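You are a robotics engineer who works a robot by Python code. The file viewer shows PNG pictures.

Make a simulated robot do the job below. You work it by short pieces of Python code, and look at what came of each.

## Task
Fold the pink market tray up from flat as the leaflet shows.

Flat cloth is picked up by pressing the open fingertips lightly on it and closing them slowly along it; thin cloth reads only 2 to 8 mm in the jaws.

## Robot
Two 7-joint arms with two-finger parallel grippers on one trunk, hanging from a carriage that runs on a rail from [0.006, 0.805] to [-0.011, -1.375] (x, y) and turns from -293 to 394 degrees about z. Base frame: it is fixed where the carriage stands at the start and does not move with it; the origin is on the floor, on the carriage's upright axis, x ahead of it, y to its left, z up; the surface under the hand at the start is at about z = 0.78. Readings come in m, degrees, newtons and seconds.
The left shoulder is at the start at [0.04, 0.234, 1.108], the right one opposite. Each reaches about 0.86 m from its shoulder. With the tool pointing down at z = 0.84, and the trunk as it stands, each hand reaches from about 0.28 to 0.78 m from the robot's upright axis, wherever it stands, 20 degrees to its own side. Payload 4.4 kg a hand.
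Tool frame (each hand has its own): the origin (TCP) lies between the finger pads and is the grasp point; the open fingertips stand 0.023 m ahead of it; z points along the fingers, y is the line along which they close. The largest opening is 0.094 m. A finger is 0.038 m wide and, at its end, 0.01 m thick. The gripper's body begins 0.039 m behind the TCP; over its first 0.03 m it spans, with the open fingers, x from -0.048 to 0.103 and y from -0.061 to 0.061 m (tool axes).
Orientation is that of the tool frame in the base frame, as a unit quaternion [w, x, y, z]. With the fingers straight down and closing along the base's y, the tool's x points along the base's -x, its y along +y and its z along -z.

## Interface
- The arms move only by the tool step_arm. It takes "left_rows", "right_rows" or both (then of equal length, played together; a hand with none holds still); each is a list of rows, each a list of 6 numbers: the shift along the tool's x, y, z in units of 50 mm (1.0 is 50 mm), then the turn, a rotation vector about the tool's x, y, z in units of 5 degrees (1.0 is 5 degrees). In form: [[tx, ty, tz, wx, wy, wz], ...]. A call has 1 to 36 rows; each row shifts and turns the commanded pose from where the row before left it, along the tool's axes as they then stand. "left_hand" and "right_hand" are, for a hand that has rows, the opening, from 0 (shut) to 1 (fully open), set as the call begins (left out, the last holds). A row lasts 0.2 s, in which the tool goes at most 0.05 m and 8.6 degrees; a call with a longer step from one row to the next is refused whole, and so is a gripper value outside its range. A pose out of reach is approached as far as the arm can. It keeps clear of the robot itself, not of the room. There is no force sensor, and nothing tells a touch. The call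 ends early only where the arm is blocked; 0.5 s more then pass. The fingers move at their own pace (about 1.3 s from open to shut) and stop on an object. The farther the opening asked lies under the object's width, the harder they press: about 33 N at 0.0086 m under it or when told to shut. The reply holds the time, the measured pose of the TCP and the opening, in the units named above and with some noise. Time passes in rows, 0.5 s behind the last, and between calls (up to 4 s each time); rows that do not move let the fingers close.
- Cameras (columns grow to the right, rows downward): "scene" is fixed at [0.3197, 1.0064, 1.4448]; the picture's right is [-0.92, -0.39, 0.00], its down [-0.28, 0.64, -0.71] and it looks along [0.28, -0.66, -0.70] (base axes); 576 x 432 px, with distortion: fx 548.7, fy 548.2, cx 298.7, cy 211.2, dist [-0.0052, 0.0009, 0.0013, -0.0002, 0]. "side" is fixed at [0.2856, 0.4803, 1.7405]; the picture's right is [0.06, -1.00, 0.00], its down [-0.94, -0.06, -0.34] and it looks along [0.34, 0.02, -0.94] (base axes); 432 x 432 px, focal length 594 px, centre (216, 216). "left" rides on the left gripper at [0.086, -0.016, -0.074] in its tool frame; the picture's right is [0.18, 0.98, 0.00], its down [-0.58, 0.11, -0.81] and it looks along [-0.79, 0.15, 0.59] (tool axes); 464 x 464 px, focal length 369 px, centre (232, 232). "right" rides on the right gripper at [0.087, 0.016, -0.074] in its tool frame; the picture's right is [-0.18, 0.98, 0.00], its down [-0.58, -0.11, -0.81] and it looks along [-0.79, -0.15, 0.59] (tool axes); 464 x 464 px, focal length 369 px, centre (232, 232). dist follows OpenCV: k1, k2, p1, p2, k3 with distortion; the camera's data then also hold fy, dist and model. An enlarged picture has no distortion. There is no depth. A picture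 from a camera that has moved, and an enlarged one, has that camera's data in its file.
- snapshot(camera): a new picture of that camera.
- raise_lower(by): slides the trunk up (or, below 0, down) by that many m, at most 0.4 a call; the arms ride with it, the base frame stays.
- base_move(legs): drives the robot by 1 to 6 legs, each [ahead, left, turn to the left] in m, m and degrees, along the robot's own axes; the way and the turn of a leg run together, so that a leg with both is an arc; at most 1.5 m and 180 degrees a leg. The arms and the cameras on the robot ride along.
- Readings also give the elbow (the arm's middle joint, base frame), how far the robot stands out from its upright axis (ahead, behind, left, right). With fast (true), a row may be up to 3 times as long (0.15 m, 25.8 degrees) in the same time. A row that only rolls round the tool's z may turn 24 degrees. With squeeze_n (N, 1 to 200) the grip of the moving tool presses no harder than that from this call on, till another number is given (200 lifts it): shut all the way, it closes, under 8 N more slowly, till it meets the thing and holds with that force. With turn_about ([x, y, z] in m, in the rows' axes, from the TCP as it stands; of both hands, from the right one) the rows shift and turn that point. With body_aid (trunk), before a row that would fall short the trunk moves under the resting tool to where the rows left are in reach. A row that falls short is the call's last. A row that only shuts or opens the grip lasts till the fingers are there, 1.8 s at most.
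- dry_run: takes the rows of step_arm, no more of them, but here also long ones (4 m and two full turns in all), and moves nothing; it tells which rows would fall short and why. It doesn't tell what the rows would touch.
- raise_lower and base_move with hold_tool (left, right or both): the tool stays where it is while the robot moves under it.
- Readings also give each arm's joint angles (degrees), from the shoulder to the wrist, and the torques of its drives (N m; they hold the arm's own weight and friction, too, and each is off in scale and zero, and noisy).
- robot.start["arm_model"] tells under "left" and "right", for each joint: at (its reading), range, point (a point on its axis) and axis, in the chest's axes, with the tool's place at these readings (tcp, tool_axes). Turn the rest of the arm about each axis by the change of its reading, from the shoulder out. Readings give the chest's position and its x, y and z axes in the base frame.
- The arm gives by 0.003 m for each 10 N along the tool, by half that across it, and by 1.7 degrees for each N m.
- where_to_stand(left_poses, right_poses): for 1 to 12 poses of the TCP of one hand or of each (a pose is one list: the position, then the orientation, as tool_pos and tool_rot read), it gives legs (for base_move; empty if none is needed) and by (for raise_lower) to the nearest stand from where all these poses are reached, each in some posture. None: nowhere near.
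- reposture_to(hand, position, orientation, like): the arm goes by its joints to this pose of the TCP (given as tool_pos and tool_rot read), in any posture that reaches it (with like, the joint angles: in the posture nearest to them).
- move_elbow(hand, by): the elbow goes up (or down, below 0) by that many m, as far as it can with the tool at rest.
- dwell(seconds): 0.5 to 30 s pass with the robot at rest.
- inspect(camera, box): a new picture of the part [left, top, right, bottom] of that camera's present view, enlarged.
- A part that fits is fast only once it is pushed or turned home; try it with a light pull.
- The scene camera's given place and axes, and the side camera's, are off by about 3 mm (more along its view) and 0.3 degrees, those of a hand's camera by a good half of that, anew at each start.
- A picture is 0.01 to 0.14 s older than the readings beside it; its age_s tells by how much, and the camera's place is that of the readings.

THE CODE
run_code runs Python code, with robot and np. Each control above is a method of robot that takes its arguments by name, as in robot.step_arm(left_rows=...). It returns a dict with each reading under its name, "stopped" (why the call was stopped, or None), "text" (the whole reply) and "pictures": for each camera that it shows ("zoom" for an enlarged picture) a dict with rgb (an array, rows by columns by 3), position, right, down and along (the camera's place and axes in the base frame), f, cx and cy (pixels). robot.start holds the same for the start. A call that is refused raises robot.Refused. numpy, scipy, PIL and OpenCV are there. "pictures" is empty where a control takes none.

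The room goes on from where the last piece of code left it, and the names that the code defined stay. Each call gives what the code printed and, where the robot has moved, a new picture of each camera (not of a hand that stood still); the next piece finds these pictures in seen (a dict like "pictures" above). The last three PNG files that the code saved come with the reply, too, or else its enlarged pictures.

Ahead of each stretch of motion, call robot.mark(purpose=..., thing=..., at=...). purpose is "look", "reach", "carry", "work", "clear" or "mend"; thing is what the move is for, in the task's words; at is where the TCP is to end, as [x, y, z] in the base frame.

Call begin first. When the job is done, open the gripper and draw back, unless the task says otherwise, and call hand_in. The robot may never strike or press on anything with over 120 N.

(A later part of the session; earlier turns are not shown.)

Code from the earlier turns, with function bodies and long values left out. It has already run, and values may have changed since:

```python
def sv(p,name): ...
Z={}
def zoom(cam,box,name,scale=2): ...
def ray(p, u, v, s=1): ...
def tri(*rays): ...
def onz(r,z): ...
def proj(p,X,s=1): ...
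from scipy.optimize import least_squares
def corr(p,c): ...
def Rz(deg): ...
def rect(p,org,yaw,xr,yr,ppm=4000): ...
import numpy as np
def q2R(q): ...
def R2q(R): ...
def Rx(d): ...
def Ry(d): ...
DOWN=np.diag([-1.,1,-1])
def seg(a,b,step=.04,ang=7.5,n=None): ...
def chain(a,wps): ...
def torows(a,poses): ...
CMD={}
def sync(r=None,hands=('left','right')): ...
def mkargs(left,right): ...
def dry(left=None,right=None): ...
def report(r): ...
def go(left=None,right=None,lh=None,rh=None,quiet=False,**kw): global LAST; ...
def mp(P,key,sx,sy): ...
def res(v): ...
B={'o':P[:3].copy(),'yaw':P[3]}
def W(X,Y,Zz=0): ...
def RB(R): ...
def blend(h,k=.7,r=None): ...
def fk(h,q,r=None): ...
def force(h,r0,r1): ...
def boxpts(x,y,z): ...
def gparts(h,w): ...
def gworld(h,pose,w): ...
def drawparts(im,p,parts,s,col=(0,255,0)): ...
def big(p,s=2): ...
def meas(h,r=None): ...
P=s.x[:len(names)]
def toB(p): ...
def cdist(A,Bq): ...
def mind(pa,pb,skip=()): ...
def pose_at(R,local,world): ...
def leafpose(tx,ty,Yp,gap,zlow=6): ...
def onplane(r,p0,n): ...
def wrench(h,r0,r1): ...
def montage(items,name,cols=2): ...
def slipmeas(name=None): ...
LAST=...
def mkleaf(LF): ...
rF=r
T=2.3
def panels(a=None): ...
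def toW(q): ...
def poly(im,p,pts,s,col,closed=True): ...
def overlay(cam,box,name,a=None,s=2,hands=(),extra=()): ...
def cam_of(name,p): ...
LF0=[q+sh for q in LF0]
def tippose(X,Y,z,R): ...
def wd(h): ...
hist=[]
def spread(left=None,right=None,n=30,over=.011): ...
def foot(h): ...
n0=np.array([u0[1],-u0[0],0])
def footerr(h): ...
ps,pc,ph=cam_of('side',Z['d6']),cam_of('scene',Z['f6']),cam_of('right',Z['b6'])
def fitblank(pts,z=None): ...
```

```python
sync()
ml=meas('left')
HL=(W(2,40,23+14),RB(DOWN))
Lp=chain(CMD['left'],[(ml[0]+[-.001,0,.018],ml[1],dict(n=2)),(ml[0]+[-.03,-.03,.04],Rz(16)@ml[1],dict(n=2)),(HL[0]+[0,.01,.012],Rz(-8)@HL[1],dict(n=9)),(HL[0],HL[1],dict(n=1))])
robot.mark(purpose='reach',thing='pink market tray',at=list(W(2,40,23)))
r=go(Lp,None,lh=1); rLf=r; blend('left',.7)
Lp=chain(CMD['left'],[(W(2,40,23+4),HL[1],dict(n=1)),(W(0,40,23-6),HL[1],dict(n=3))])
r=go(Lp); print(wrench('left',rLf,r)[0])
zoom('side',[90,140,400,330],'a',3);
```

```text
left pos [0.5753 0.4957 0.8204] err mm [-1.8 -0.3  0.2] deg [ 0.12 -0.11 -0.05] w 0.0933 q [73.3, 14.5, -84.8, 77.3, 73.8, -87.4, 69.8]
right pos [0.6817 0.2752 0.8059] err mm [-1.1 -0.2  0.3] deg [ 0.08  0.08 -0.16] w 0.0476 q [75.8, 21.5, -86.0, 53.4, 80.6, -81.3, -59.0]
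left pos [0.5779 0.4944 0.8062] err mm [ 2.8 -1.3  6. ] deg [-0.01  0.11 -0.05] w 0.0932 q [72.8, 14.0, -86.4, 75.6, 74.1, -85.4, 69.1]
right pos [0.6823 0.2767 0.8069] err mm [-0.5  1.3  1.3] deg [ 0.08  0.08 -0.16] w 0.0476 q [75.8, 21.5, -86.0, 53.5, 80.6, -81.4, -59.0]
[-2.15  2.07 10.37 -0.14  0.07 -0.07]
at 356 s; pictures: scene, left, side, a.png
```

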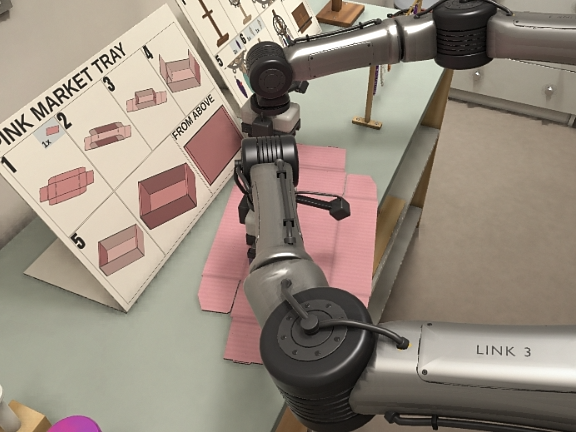

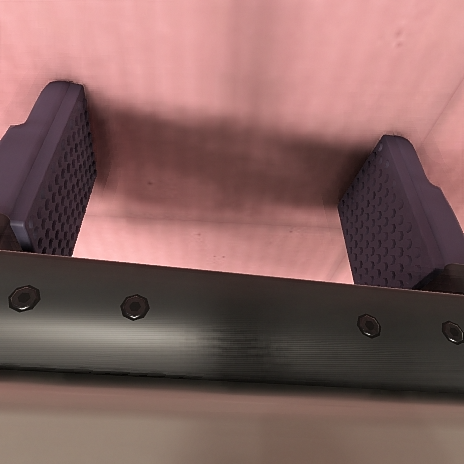

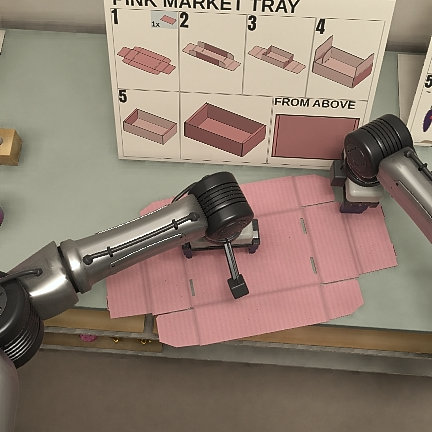

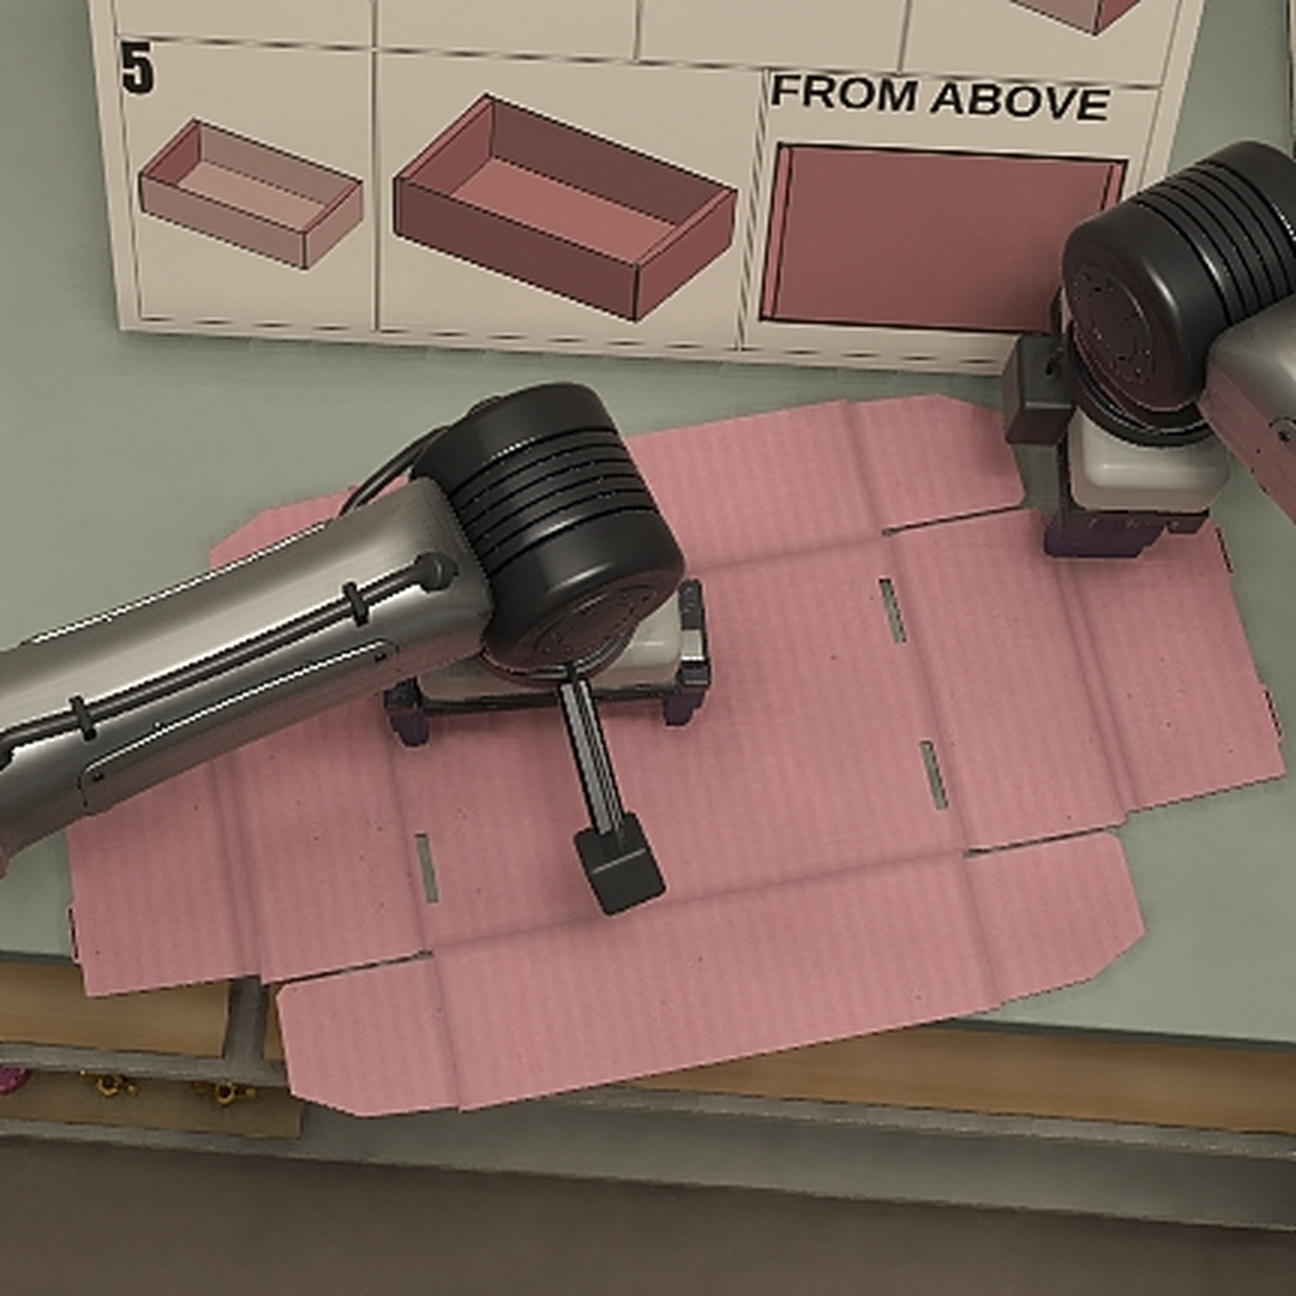

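```python
Z['A7']=Z['a']
fitblank([('A7','side',3,86,996,'iw',-1,1),('A7','side',3,262,983,'ow',-1,1),('A7','side',3,1284,774,'iw',-1,-1),('A7','side',3,1126,822,'ow',-1,-1),('A7','side',3,1143,932,'c1',-1,-1),('A7','side',3,1001,1007,'lw',-1,-1),('A7','side',3,460,1110,'lw',-1,1),('A7','side',3,292,1096,'c1',-1,1),('A7','side',3,878,580,'s1',1,-1)],z=.7829)
pS=cam_of('side',Z['A7'])
a=onz(ray(pS,120,330,3),.7863); b=onz(ray(pS,1002,372,3),.7863); u=(b-a)/np.linalg.norm(b-a); LF=[a,a+u*.4196]; leaf=mkleaf(LF)
print(LF,LF0,[np.linalg.norm(x[:2]-y[:2]) for x,y in zip(LF,LF0)], toB(LF[0]),toB(LF[1]))
print('left',toB(meas('left')[0]),'right',toB(meas('right')[0]))
overlay('scene',[185,240,305,330],'a'); overlay('right',[0,0,464,464],'b',hands=['right']); overlay('side',[250,150,410,310],'cc');
```

```text
blank [ 0.5614  0.4461 14.2081] 1.7944908045512875
[array([0.7234, 0.6819, 0.7863]), array([0.7275, 0.2624, 0.7863])] [array([0.6909, 0.6778, 0.7845]), array([0.7159, 0.2581, 0.7845])] [np.float64(0.03275135278614432), np.float64(0.012369892990512965)] [214.8933 188.8359   3.4   ] [ 115.8501 -218.9074    3.4   ]
left [27.8086 42.7431 23.3   ] right [  75.5818 -193.9219   24.    ]
at 356 s; pictures: a.png, b.png, cc.png
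```

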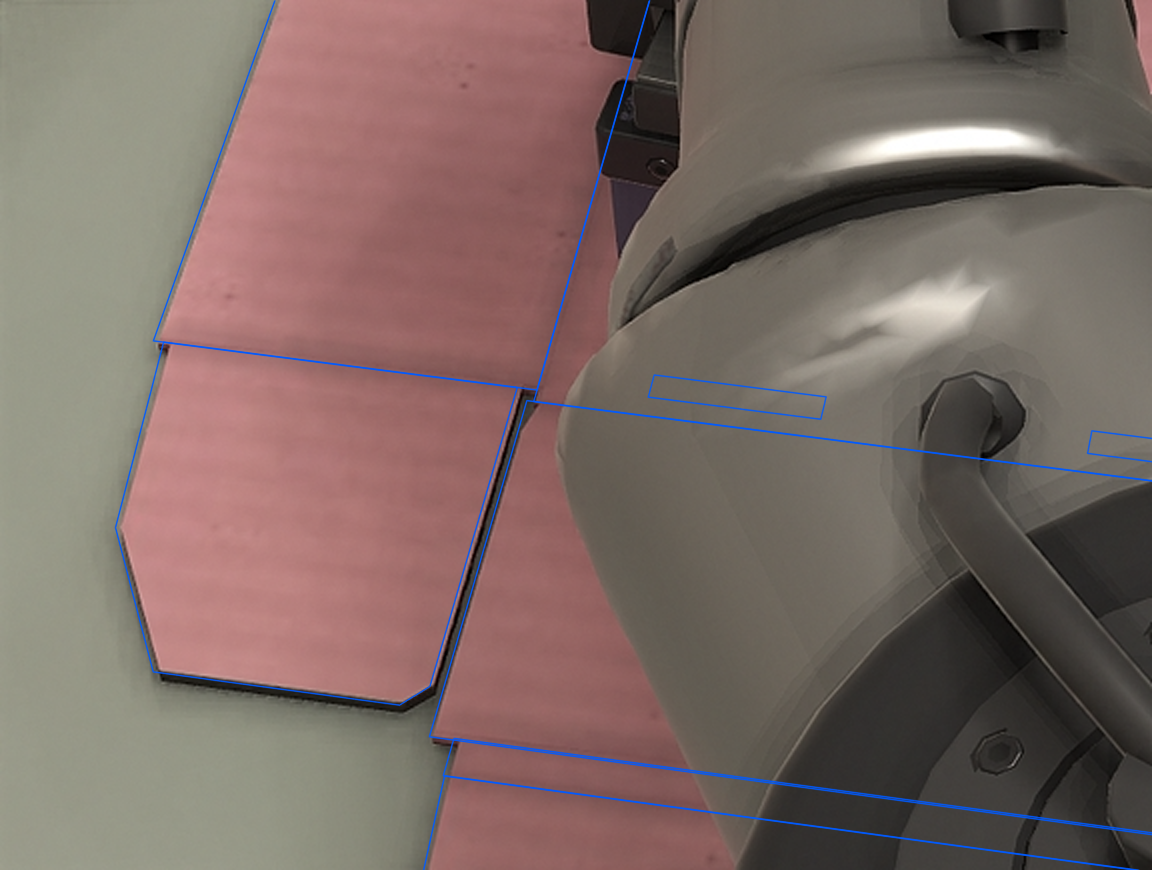

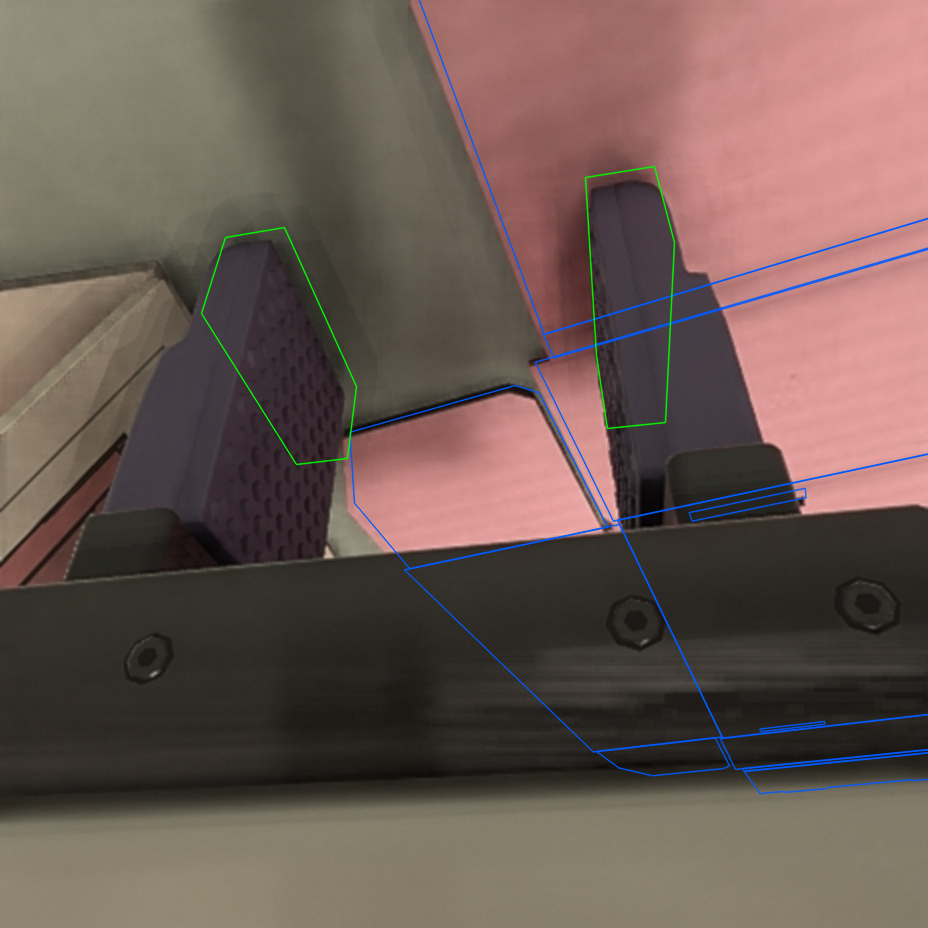

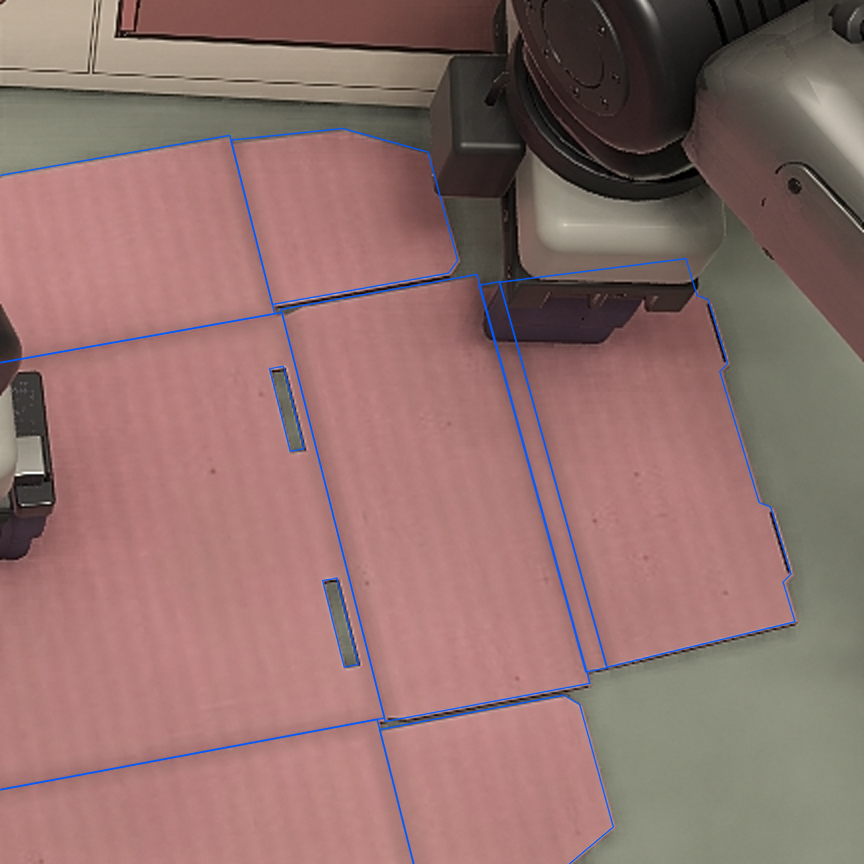

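```python
XE=.4585
Bt={'o':np.array([XE+.047,.460,B['o'][2]]),'yaw':-.45}
def xf(pose,k):
    d=(Bt['yaw']-B['yaw'])*k; o=B['o']+(Bt['o']-B['o'])*k
    return (o+Rz(d)@(pose[0]-B['o']),Rz(d)@pose[1])
blend('right',.6)
p0=(CMD['left'][0]+[-.0005,0,-.0015],CMD['left'][1])
Lp=[p0,p0]+[xf(p0,k) for k in (.06,.18,.33,.48,.63,.78,.91,1)]
mr=CMD['right']; Rt=Rz(Bt['yaw'])@Ry(3)@Rz(90)@DOWN
pt=Bt['o']+Rz(Bt['yaw'])@np.array([.094,-.092,.023+.016])
Rp=chain(mr,[(mr[0]+[-.004,0,.018],mr[1],dict(n=2)),(mr[0]+[-.03,.02,.03],Rz(-1)@mr[1],dict(n=3)),(pt,Rt,dict(n=5))])
for a,b in zip(Lp,Rp):
    ga,gb=gworld('left',a,.094),gworld('right',b,.094); print(mind(ga,gb),mind(gb,leaf))
```

```text
(np.float64(132.3), 'rail', 'box') (np.float64(0.0), 'tipm', 'leaf')
(np.float64(133.1), 'rail', 'box') (np.float64(0.0), 'tipm', 'leaf')
(np.float64(126.3), 'rail', 'box') (np.float64(9.4), 'tipm', 'leaf')
(np.float64(121.6), 'rail', 'box') (np.float64(19.0), 'tipm', 'leaf')
(np.float64(118.3), 'rail', 'box') (np.float64(28.5), 'tipm', 'leaf')
(np.float64(106.0), 'rail', 'box') (np.float64(36.3), 'tipm', 'leaf')
(np.float64(92.4), 'grey', 'box') (np.float64(44.1), 'tipm', 'leaf')
(np.float64(79.0), 'grey', 'box') (np.float64(52.8), 'tipm', 'leaf')
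(np.float64(65.3), 'grey', 'box') (np.float64(62.3), 'tipm', 'leaf')
(np.float64(50.8), 'grey', 'box') (np.float64(72.1), 'finm', 'leaf')
at 356 s; pictures: none, as the robot has not moved
```

```python
robot.mark(purpose='clear',thing='leaflet',at=list(mr[0]+[-.035,.01,.025]))
r=go([p0]*3,chain(mr,[(mr[0]+[-.006,0,.014],mr[1],dict(n=1)),(mr[0]+[-.035,.01,.025],mr[1],dict(n=2))]),quiet=True)
Lp=[xf(p0,k) for k in (.06,.18,.33,.48,.63,.78,.91,1)]
Rp=chain(CMD['right'],[(pt+[.02,-.02,.012],Rz(2)@Rt,dict(n=6)),(pt,Rt,dict(n=2))])
robot.mark(purpose='carry',thing='pink market tray',at=list(Lp[-1][0]+[0,0,.007]))
r=go(Lp,Rp,rh=1); print(wrench('left',rLf,r)[0]); rRf=r
B.update(o=Bt['o'].copy(),yaw=Bt['yaw'])
overlay('side',[85,170,405,390],'a',s=3);
```

```text
left pos [0.5343 0.5042 0.8055] err mm [ 3.5 -0.4  6.8] deg [-0.01 -0.23  0.16] w 0.0932 q [72.1, 18.9, -87.9, 87.9, 73.0, -85.7, 62.2]
right pos [0.597  0.3669 0.8214] err mm [-1.8 -0.4 -0.5] deg [-0.17 -0.24  0.13] w 0.094 q [75.0, 22.5, -86.5, 76.6, 79.3, -86.4, -34.7]
[ 5.05 -1.81  9.98  0.37  0.44 -0.02]
at 359 s; pictures: scene, right, left, side, a.png
```

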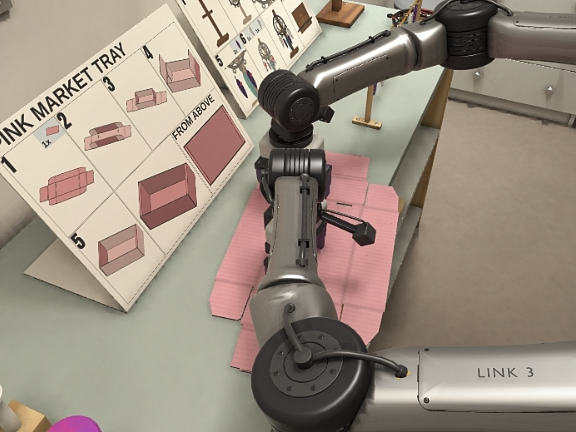

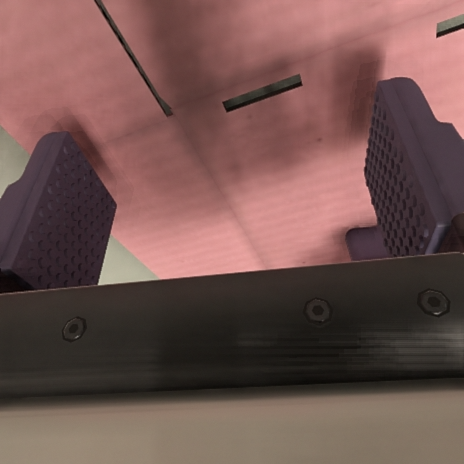

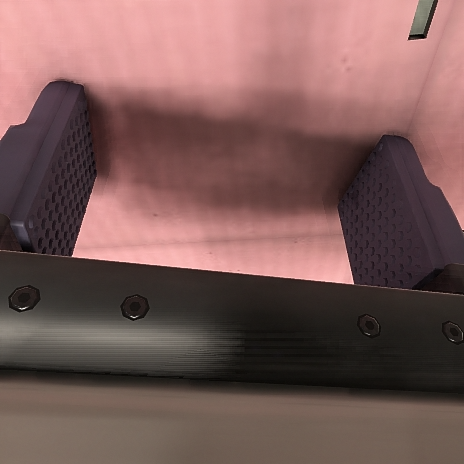

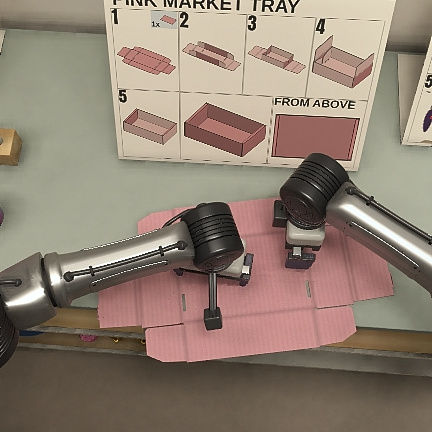

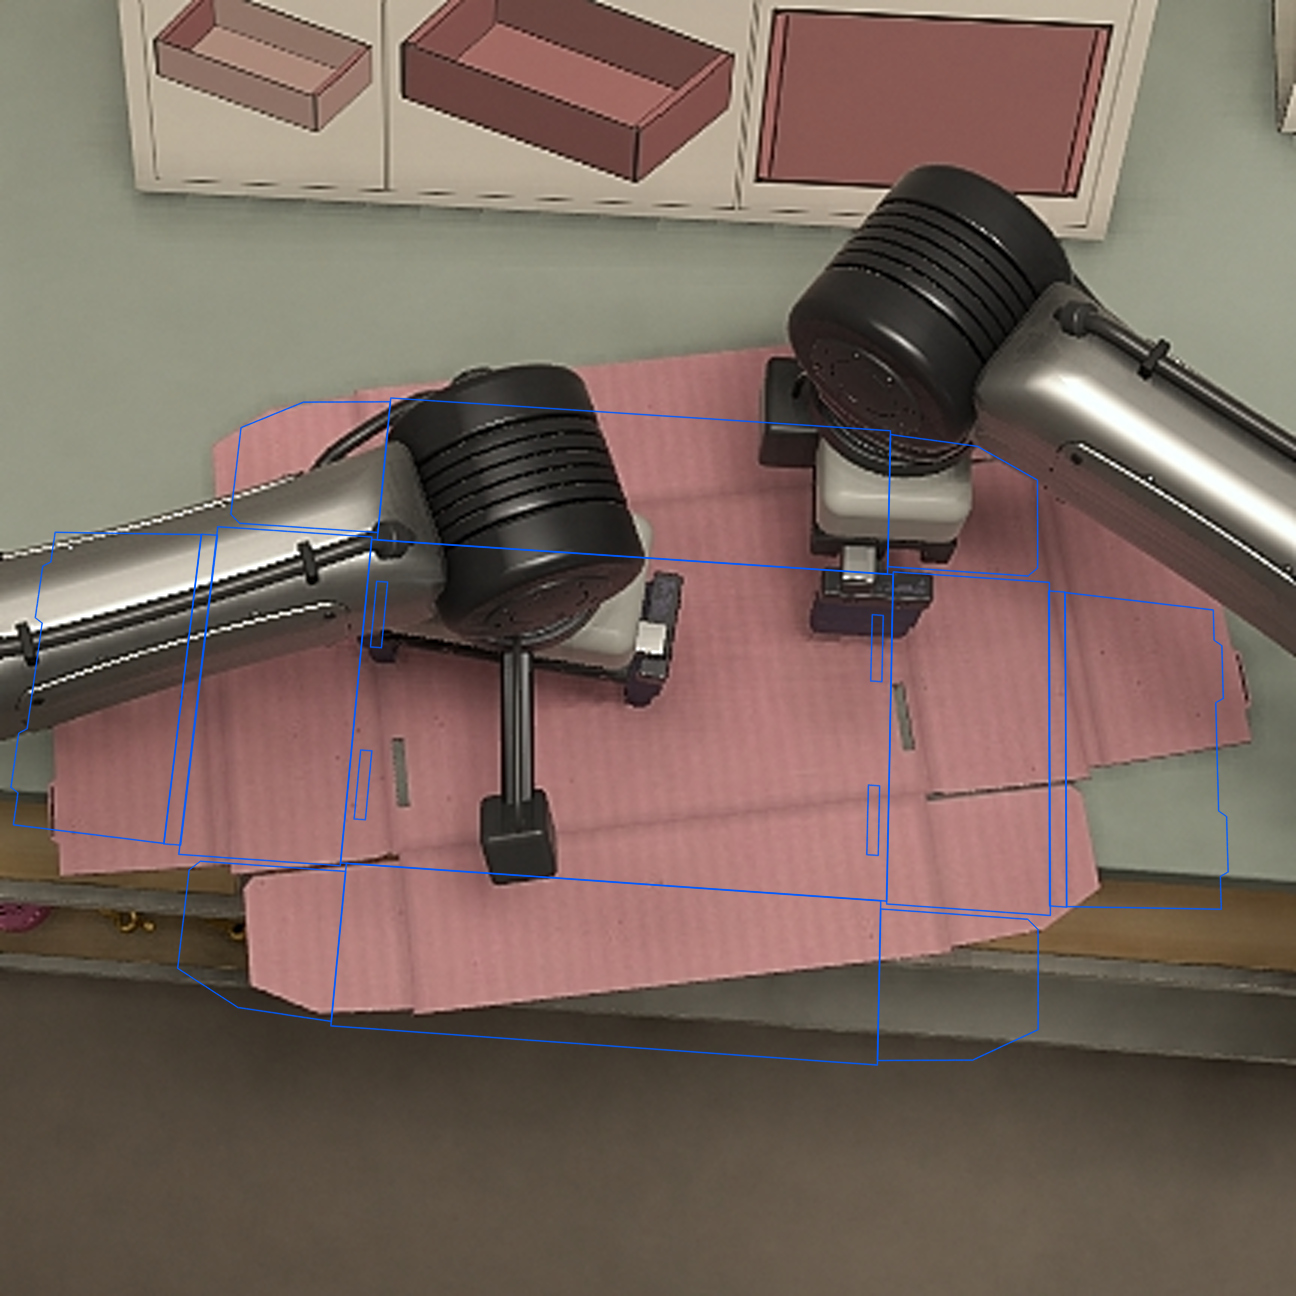

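```python
Z['A8']=Z['a']
fitblank([('A8','side',3,60,874,'iw',-1,1),('A8','side',3,232,874,'ow',-1,1),('A8','side',3,1250,741,'iw',-1,-1),('A8','side',3,1091,777,'ow',-1,-1),('A8','side',3,1100,885,'c1',-1,-1),('A8','side',3,953,950,'lw',-1,-1),('A8','side',3,415,1014,'lw',-1,1),('A8','side',3,251,986,'c1',-1,1),('A8','side',3,213,445,'c1',1,1),('A8','side',3,356,390,'lw',1,1)],z=.7829)
print('left',toB(meas('left')[0]),np.degrees(np.arctan2(-meas('left')[1][0,1],meas('left')[1][1,1])),'right',toB(meas('right')[0]))
overlay('right',[0,0,464,300],'b',hands=['right']);
```

```text
blank [ 0.5292  0.4531 10.0326] 2.5089580913703458
left [13.8924 49.483  22.6   ] -6.188091436194373 right [ 51.7148 -96.6404  38.5   ]
at 359 s; pictures: b.png
```

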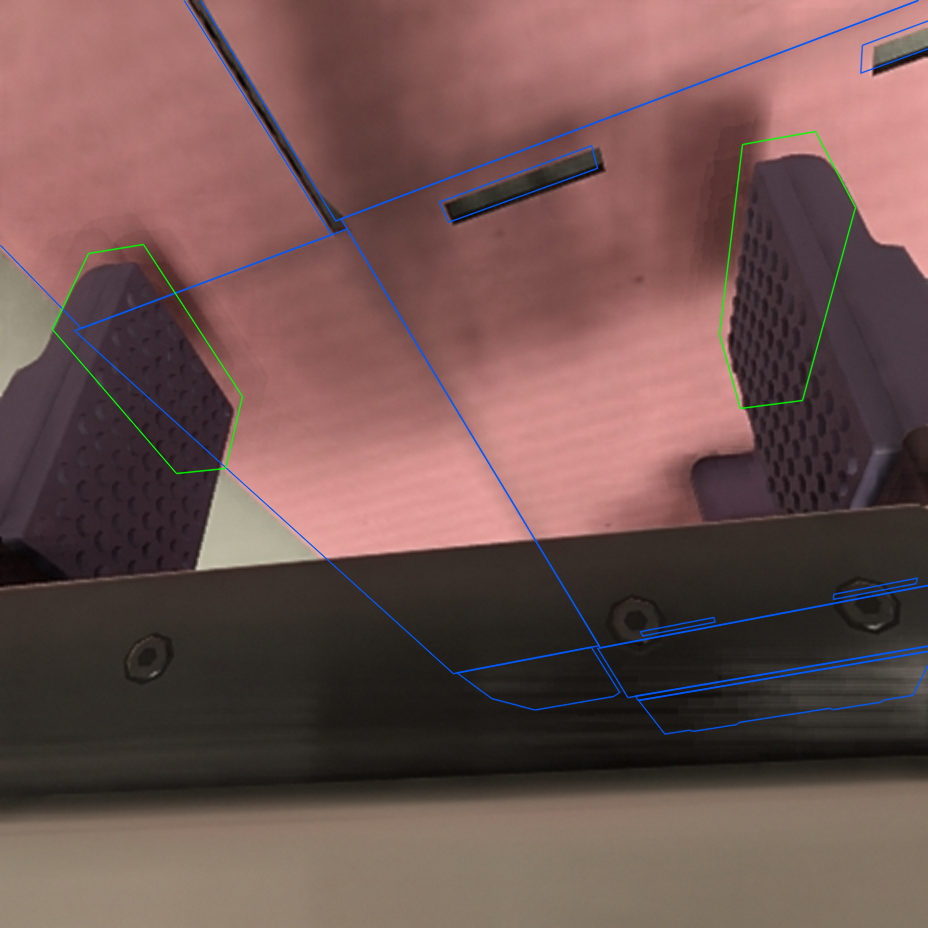

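```python
ZT=.7806
ml=meas('left'); RLh=RB(DOWN)
# real command is about 5 mm under the measured pose
CMD['left']=(ml[0]+[-.0025,0,-.0055],CMD['left'][1]); blend('right',.7)
def padpose(X,Y,z,R,side,w=.094):
    """pose with the tip edge of one pad at blank point (X,Y), z mm above the table; side=+1/-1: the finger on the tool's +y/-y"""
    t=W(X,Y,0); t[2]=ZT+z/1000; return (t-R@np.array([0,side*w/2,.023]),R)
RRf=RB(Ry(2.5)@Rz(90)@DOWN)
print(RRf[:,1],RRf[:,2])
Lp=chain(CMD['left'],[(ml[0]+[0,0,.004],ml[1],dict(n=1)),(W(-3,46,23+4),RLh,dict(n=3)),(W(-3,46,23-1),RLh,dict(n=1)),(W(-7,46,23-12),RLh,dict(n=3))])
Rp=chain(CMD['right'],[(*padpose(135.5,-82,14,RRf,-1),dict(n=4)),(*padpose(135,-82,4,RRf,-1),dict(n=2)),(*padpose(134.5,-82,-1,RRf,-1),dict(n=2))])
robot.mark(purpose='reach',thing='far long wall of the tray',at=list(Rp[-1][0]))
r=go(Lp,Rp); print(wrench('left',rLf,r)[0],wrench('right',rRf,r)[0])
overlay('right',[0,60,240,300],'b',hands=['right']);
```

```text
[-0.9838 -0.174   0.0436] [-0.043  -0.0076 -0.999 ]
left pos [0.519  0.4988 0.8057] err mm [ 4.7  1.7 11.8] deg [ 0.03 -0.34  0.18] w 0.0932 q [70.9, 19.0, -87.0, 91.0, 71.7, -87.0, 81.5]
right pos [0.6337 0.3881 0.8071] err mm [3.  0.4 2.5] deg [-0.02 -0.14 -0.22] w 0.094 q [74.6, 15.5, -86.7, 63.4, 78.8, -84.6, -50.9]
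[ 3.29  3.06 24.54  0.24  0.59 -0.07] [-3.95 -1.77  1.4   0.24 -0.86 -0.13]
at 362 s; pictures: scene, right, left, side, b.png
```

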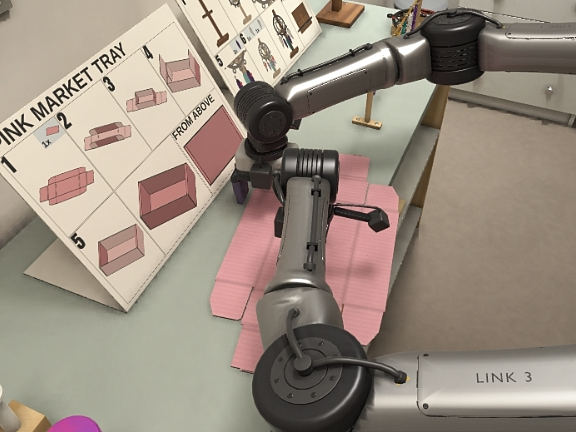

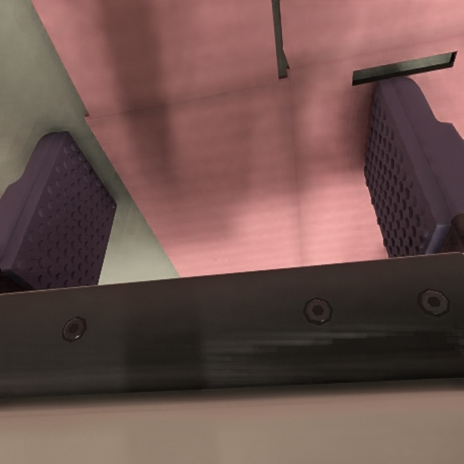

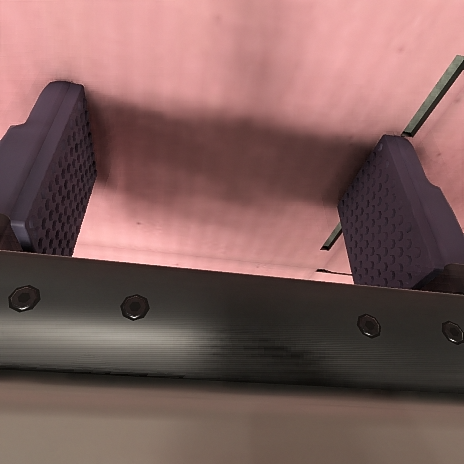

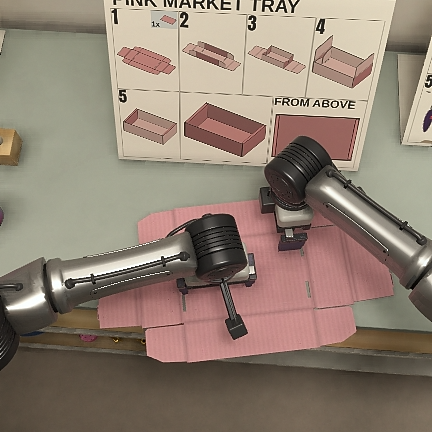

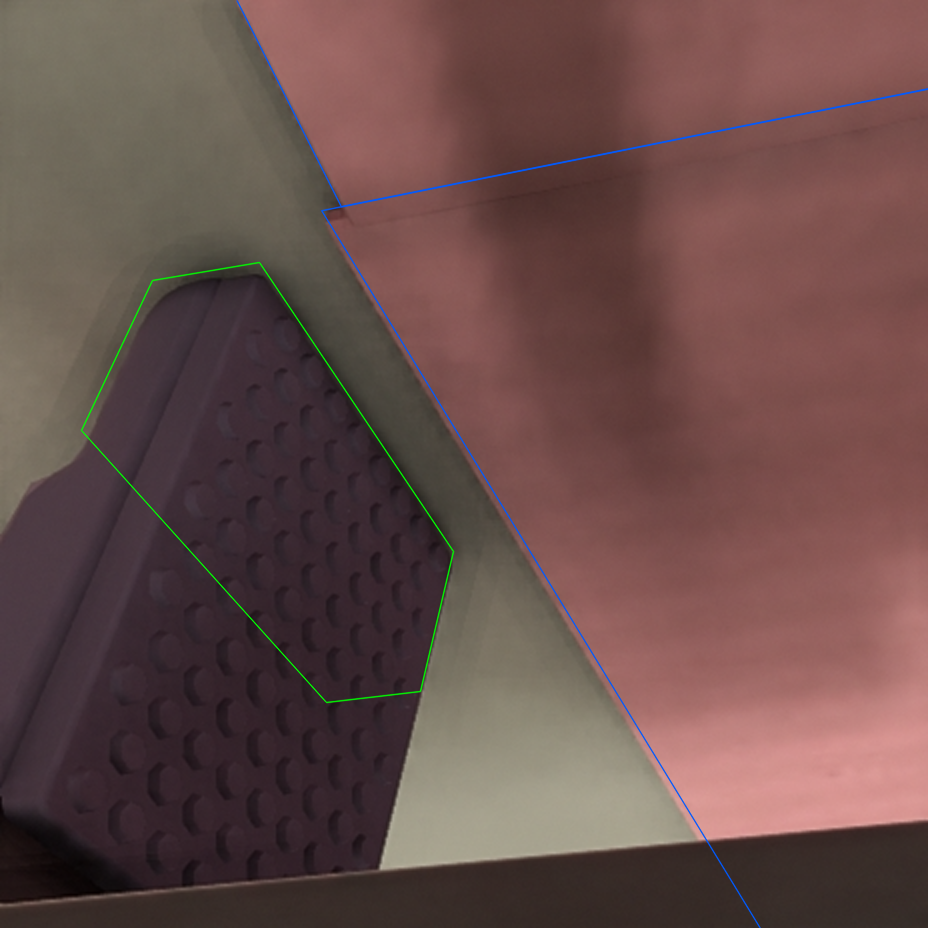

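```python
blend('right',.8)
def farpad(phi,r,R=None,Y=-82,w=.094,dz=0):
    a=np.radians(phi); return padpose(66.8+r*np.cos(a),Y,r*np.sin(a)+dz,RRf if R is None else R,-1,w)
Rp=[padpose(134,-82,-2,RRf,-1),padpose(130,-82,-2.5,RRf,-1),padpose(127,-82,-2.5,RRf,-1),padpose(125.3,-82,-2.5,RRf,-1)]
Rp+=[farpad(p,58.3,dz=-.5) for p in (1.5,5,10,16,23,30)]
robot.mark(purpose='work',thing='far long wall of the tray',at=list(farpad(115,48)[0]))
r=go(None,Rp); print(wrench('left',rLf,r)[0],wrench('right',rRf,r)[0])
overlay('scene',[190,150,350,330],'a',a={'F':30}); overlay('right',[0,60,240,300],'b',a={'F':30},hands=['right']);
```

```text
left pos [0.5177 0.4979 0.8058] err mm [ 3.4  0.8 11.9] deg [ 0.13 -0.22 -0.51] w 0.0936 q [70.9, 18.9, -87.1, 91.1, 71.8, -87.0, 80.9]
right pos [0.613  0.3855 0.8336] err mm [-0.8  0.8 -0.7] deg [ 0.13  0.03 -0.29] w 0.094 q [76.8, 19.1, -87.0, 72.0, 80.4, -86.7, -46.0]
[ 2.16  1.68 24.39  0.34  0.57 -0.42] [-8.13 -2.75  1.4   0.47 -1.47 -0.05]
at 365 s; pictures: scene, right, side, a.png, b.png
```

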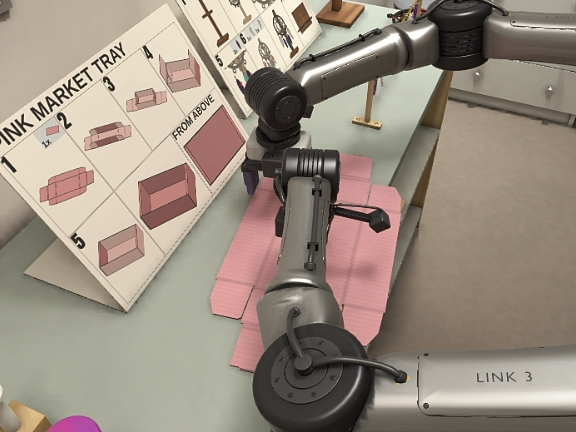

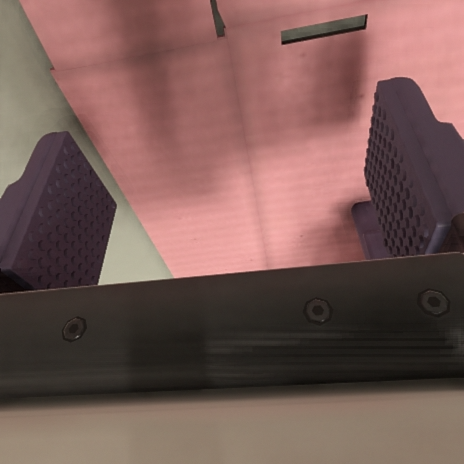

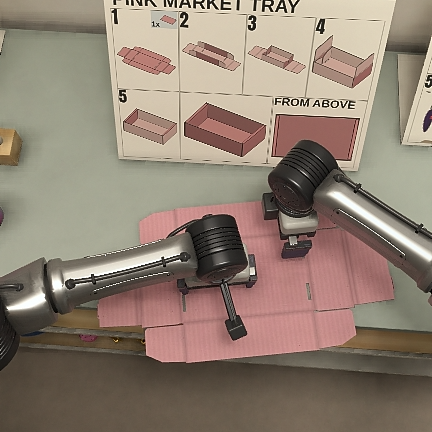

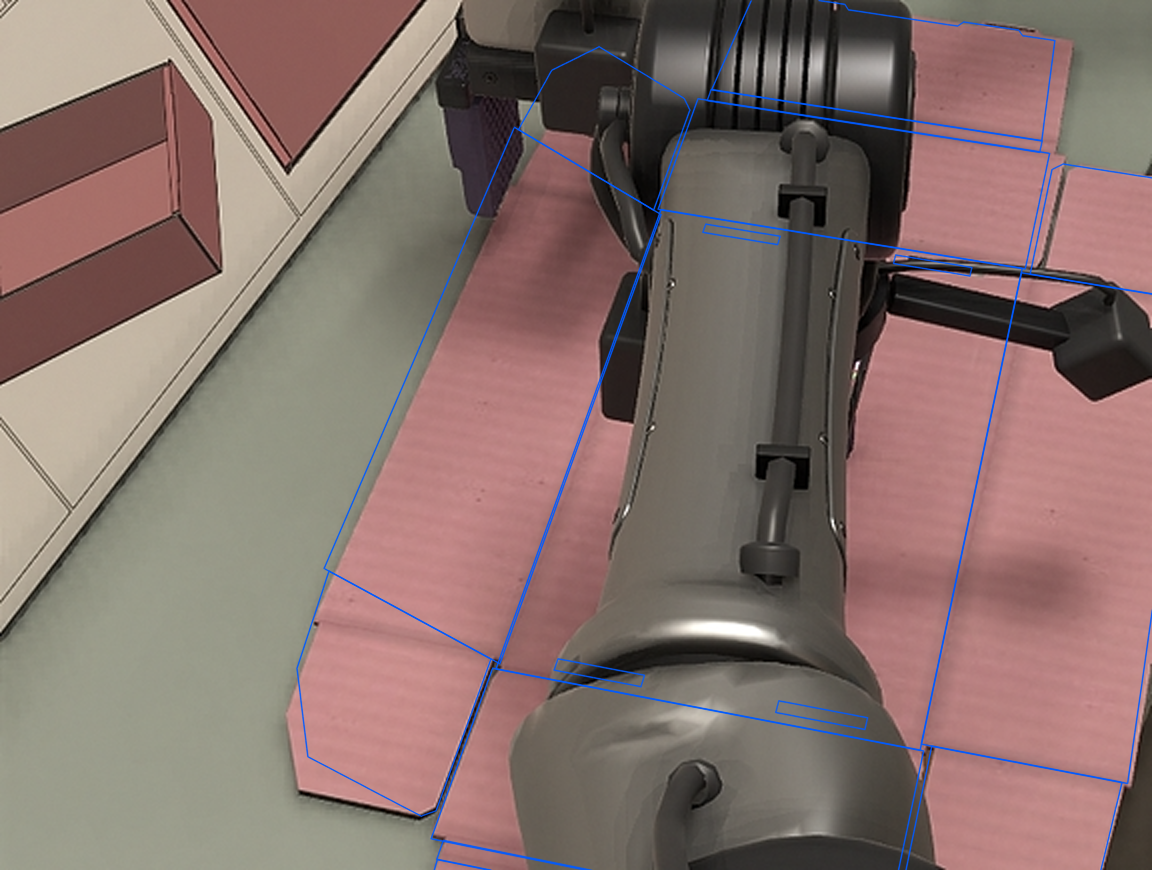

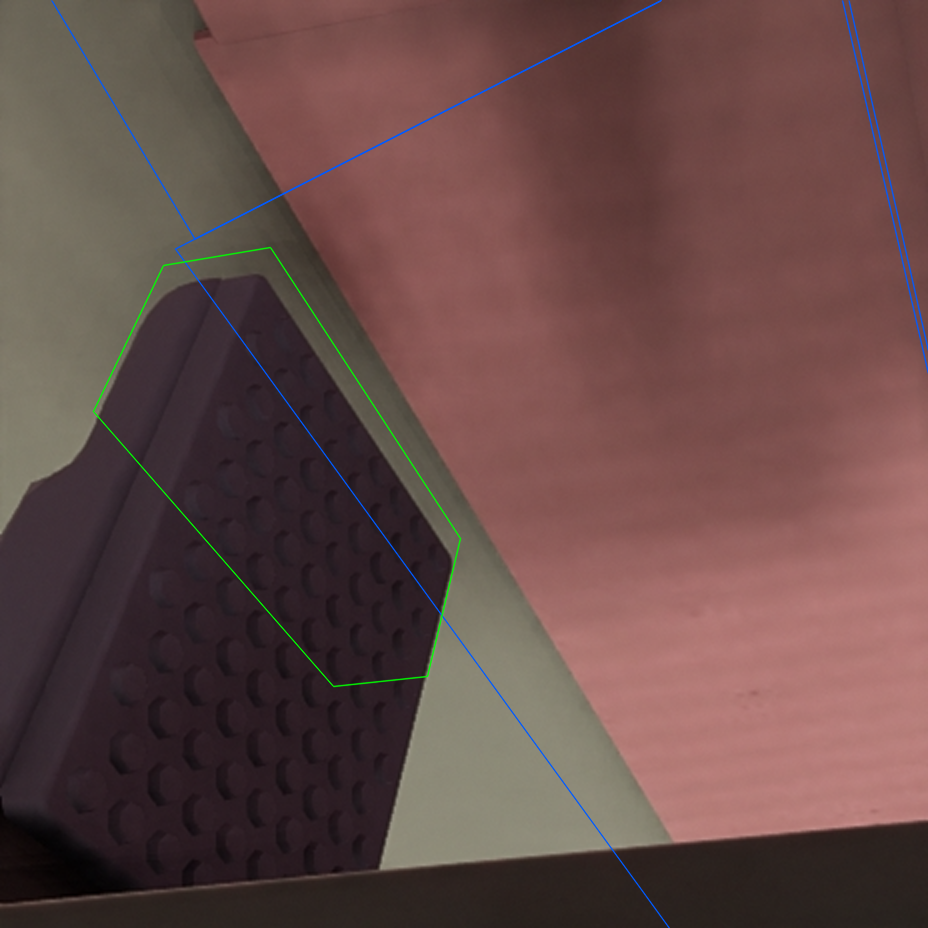

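```python
def edgefit(cams,a=None,free=('x','y','yaw'),show=None,iters=(14,7,4),s=1):
    pass
p=zoom('side',[85,170,405,390],'A9',3)
```

```text
at 365 s; pictures: A9.png
```

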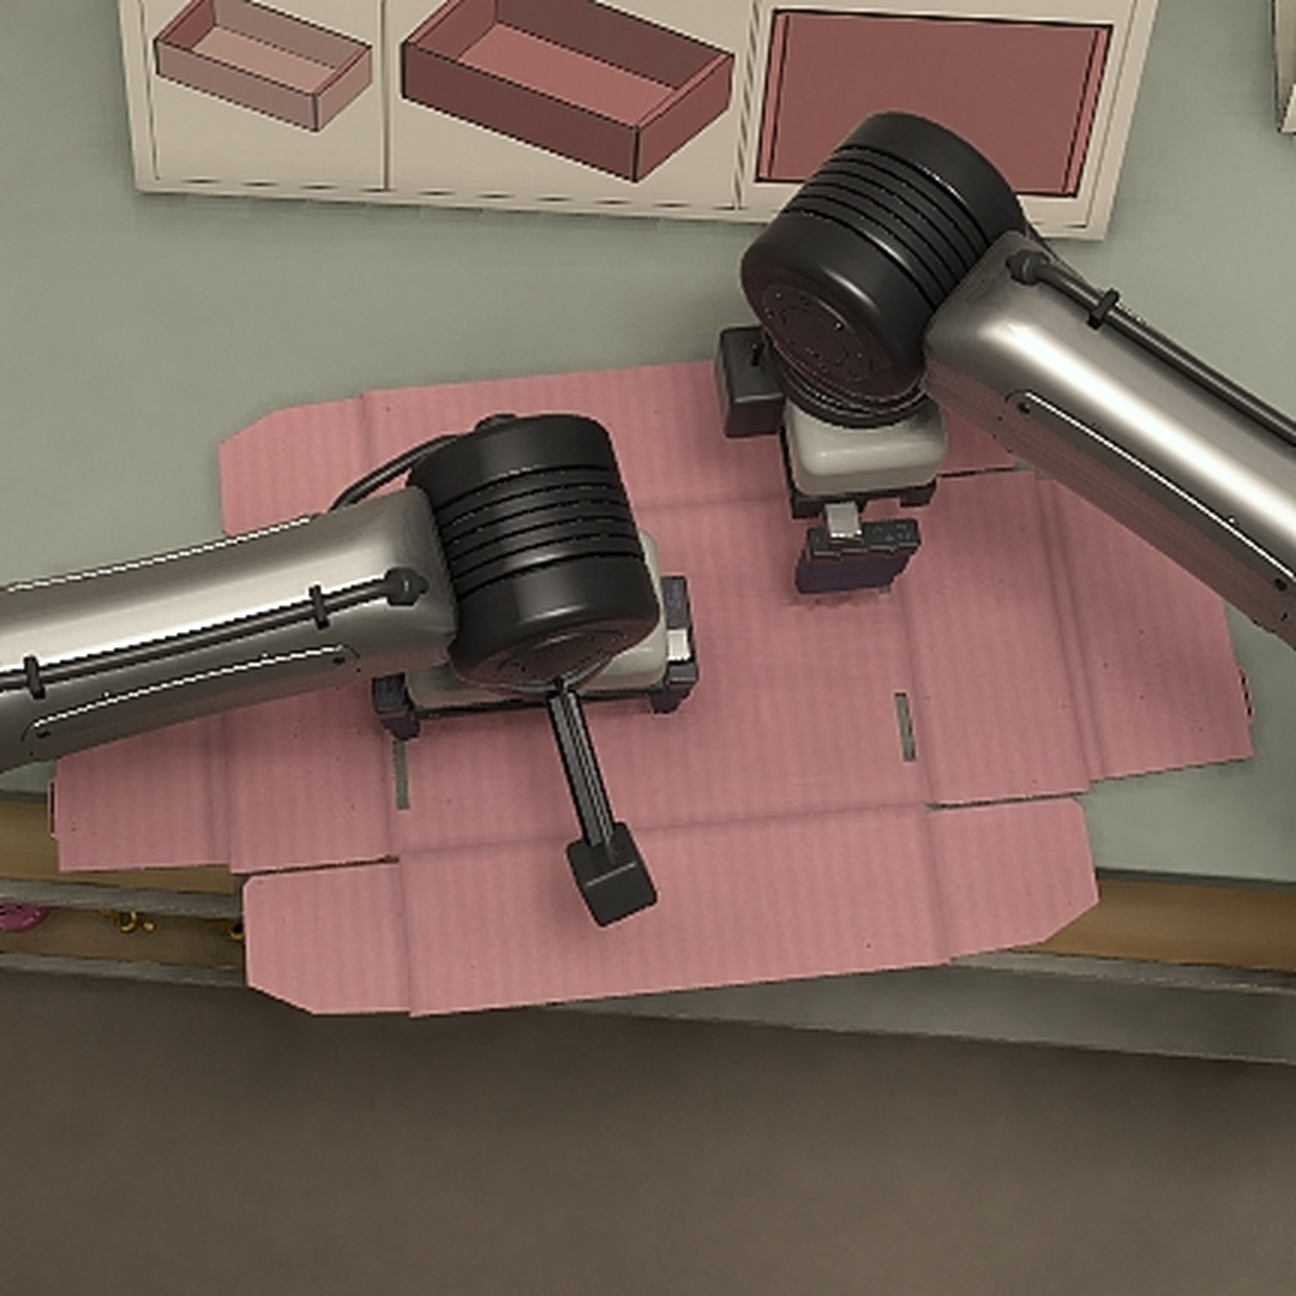

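```python
Bold=dict(B)
fitblank([('A9','side',3,58,870,'iw',-1,1),('A9','side',3,230,872,'ow',-1,1),('A9','side',3,1253,757,'iw',-1,-1),('A9','side',3,1090,790,'ow',-1,-1),('A9','side',3,1098,901,'c1',-1,-1),('A9','side',3,951,961,'lw',-1,-1),('A9','side',3,411,1016,'lw',-1,1),('A9','side',3,247,984,'c1',-1,1),('A9','side',3,219,446,'c1',1,1),('A9','side',3,361,394,'lw',1,1)],z=.7829)
print('shift at the pad',(W(129.5,-82)-Bold['o'])@Rz(Bold['yaw'])*1000)
table={'table':np.array([[XE+.008*(y-.46)+dx,y,z] for y in (0,1) for dx in (0,.5) for z in (ZT,ZT-.025)])}
def solid(a=None,keys=None):
    out={}
    for k,v in panels(a).items():
        if k[0]=='s' or (keys and k not in keys): continue
        n=np.cross(v[1]-v[0],v[-1]-v[0]); n=n/np.linalg.norm(n)
        v0=panels()[k]; n0_=np.cross(v0[1]-v0[0],v0[-1]-v0[0]); n=n*np.sign(n0_[2])
        out[k]=toW(np.vstack([v,v-n*T]))
    return out
def nearpad(phi,r,beta,s=0,Y=-82,w=.094):
    a=np.radians(phi); R=RB(Ry(-beta)@Rz(90)@DOWN)
    # outer face of the wall at radius r; pad point s mm behind its tip
    X=-66.8-r*np.cos(a)-T/2*np.sin(a); z=T/2+r*np.sin(a)-T/2*np.cos(a)
    p,R=padpose(X,Y,z,R,1,w); return (p+R[:,2]*s/1000,R)
blend('right',.6)
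st=nearpad(0,62.7,45,16); st=(st[0]+Rz(B['yaw'])@[-.004,0,-.006],st[1])
mid=(W(-95,-88,75),RB(Ry(-28)@Rz(90)@DOWN))
pre=(st[0]+Rz(B['yaw'])@[-.022,0,.012],st[1])
Rp=chain(CMD['right'],[(W(20,-88,66),RB(Ry(-8)@Rz(90)@DOWN),dict(n=2)),(*mid,dict(n=3)),(pre[0]+[0,0,.022],RB(Ry(-42)@Rz(90)@DOWN),dict(n=2)),(*pre,dict(n=1)),(st[0]+Rz(B['yaw'])@[-.012,0,-.001],st[1],dict(n=1)),(*st,dict(n=1))])
Lw=gworld('left',meas('left'),.094); S=solid()
for q in Rp:
    g=gworld('right',q,.094); print(toB(q[0]),mind(g,Lw),mind(g,S),mind(g,table))
arc=[nearpad(p,62.2,45,16) for p in (4,12,22,33,44)]+[nearpad(p,r_,b_) for p,r_,b_ in ((56,47,43),(68,48,40),(80,49,37),(92,50,34),(102,50,32),(110,50,30))]
for q,ph in zip(arc,(4,12,22,33,44,56,68,80,92,102,110)):
    g=gworld('right',q,.094); S=solid({'N':ph}); print(ph,toB(q[0]),mind(g,Lw),mind(g,S,skip=('tipp',)),mind(Lw,solid({'N':ph},['N','eNL'])))
dry(None,Rp+arc);
```

```text
blank [0.5268 0.4523 9.0679] 3.073158527107978
shift at the pad [125.5272 -84.4957   0.    ]
[ 47.4454 -83.9453  58.4856] (np.float64(37.7), 'box', 'grey') (np.float64(32.8), 'tipp', 'base') (np.float64(35.1), 'tipp', 'table')
[ 20. -88.  66.] (np.float64(32.3), 'wrist', 'wrist') (np.float64(35.3), 'tipp', 'oR') (np.float64(37.6), 'tipp', 'table')
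[-18.3333 -88.      69.    ] (np.float64(39.5), 'box', 'wrist') (np.float64(32.3), 'tipp', 'base') (np.float64(34.6), 'tipp', 'table')
[-56.6667 -88.      72.    ] (np.float64(53.7), 'box', 'grey') (np.float64(29.8), 'tipp', 'N') (np.float64(35.0), 'tipp', 'table')
[-95. -88.  75.] (np.float64(56.2), 'box', 'cam') (np.float64(28.4), 'tipp', 'N') (np.float64(51.6), 'tipp', 'table')
[-111.1079  -85.       69.4419] (np.float64(56.2), 'box', 'cam') (np.float64(23.3), 'tipp', 'N') (np.float64(55.4), 'tipp', 'table')
[-127.2157  -82.       63.8838] (np.float64(61.0), 'box', 'cam') (np.float64(23.1), 'tipp', 'N') (np.float64(62.2), 'tipp', 'table')
[-127.2157  -82.       41.8838] (np.float64(60.7), 'box', 'cam') (np.float64(15.6), 'tipp', 'N') (np.float64(57.2), 'tipp', 'table')
[-117.2157  -82.       28.8838] (np.float64(57.7), 'box', 'cam') (np.float64(16.3), 'tipp', 'N') (np.float64(47.3), 'tipp', 'table')
[-105.2157  -82.       29.8838] (np.float64(52.3), 'box', 'cam') (np.float64(7.1), 'finp', 'N') (np.float64(35.5), 'tipp', 'table')
4 [-100.6444  -82.       40.2254] (np.float64(48.3), 'box', 'cam') (np.float64(1.0), 'finp', 'N') (np.float64(45.6), 'tipp', 'N')
12 [-99.5956 -82.      48.841 ] (np.float64(47.5), 'box', 'cam') (np.float64(1.2), 'finp', 'N') (np.float64(45.4), 'tipp', 'N')
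22 [-96.6174 -82.      59.268 ] (np.float64(48.1), 'box', 'cam') (np.float64(1.3), 'finp', 'N') (np.float64(45.3), 'tipp', 'N')
33 [-91.3074 -82.      69.9458] (np.float64(49.3), 'box', 'cam') (np.float64(1.5), 'finp', 'N') (np.float64(45.1), 'tipp', 'N')
44 [-84.0575 -82.      79.4143] (np.float64(49.9), 'box', 'cam') (np.float64(1.5), 'finp', 'N') (np.float64(43.8), 'cam', 'N')
56 [-75.3478 -82.      86.0468] (np.float64(49.6), 'box', 'cam') (np.float64(3.5), 'finp', 'N') (np.float64(33.2), 'cam', 'N')
68 [-64.6274 -82.      90.7541] (np.float64(49.1), 'box', 'cam') (np.float64(6.1), 'finp', 'N') (np.float64(26.9), 'cam', 'N')
80 [-52.7472 -82.      93.5598] (np.float64(48.9), 'box', 'cam') (np.float64(8.5), 'finp', 'N') (np.float64(26.9), 'cam', 'N')
92 [-40.101  -82.      94.2096] (np.float64(47.2), 'box', 'wrist') (np.float64(10.7), 'finp', 'N') (np.float64(34.0), 'cam', 'N')
102 [-29.8592 -82.      92.4078] (np.float64(42.0), 'box', 'wrist') (np.float64(12.5), 'finp', 'N') (np.float64(25.4), 'low', 'N')
110 [-21.5764 -82.      89.6465] (np.float64(38.2), 'box', 'wrist') (np.float64(13.8), 'finp', 'N') (np.float64(17.6), 'low', 'N')
every row is in reach
at 365 s; pictures: scene, side
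```

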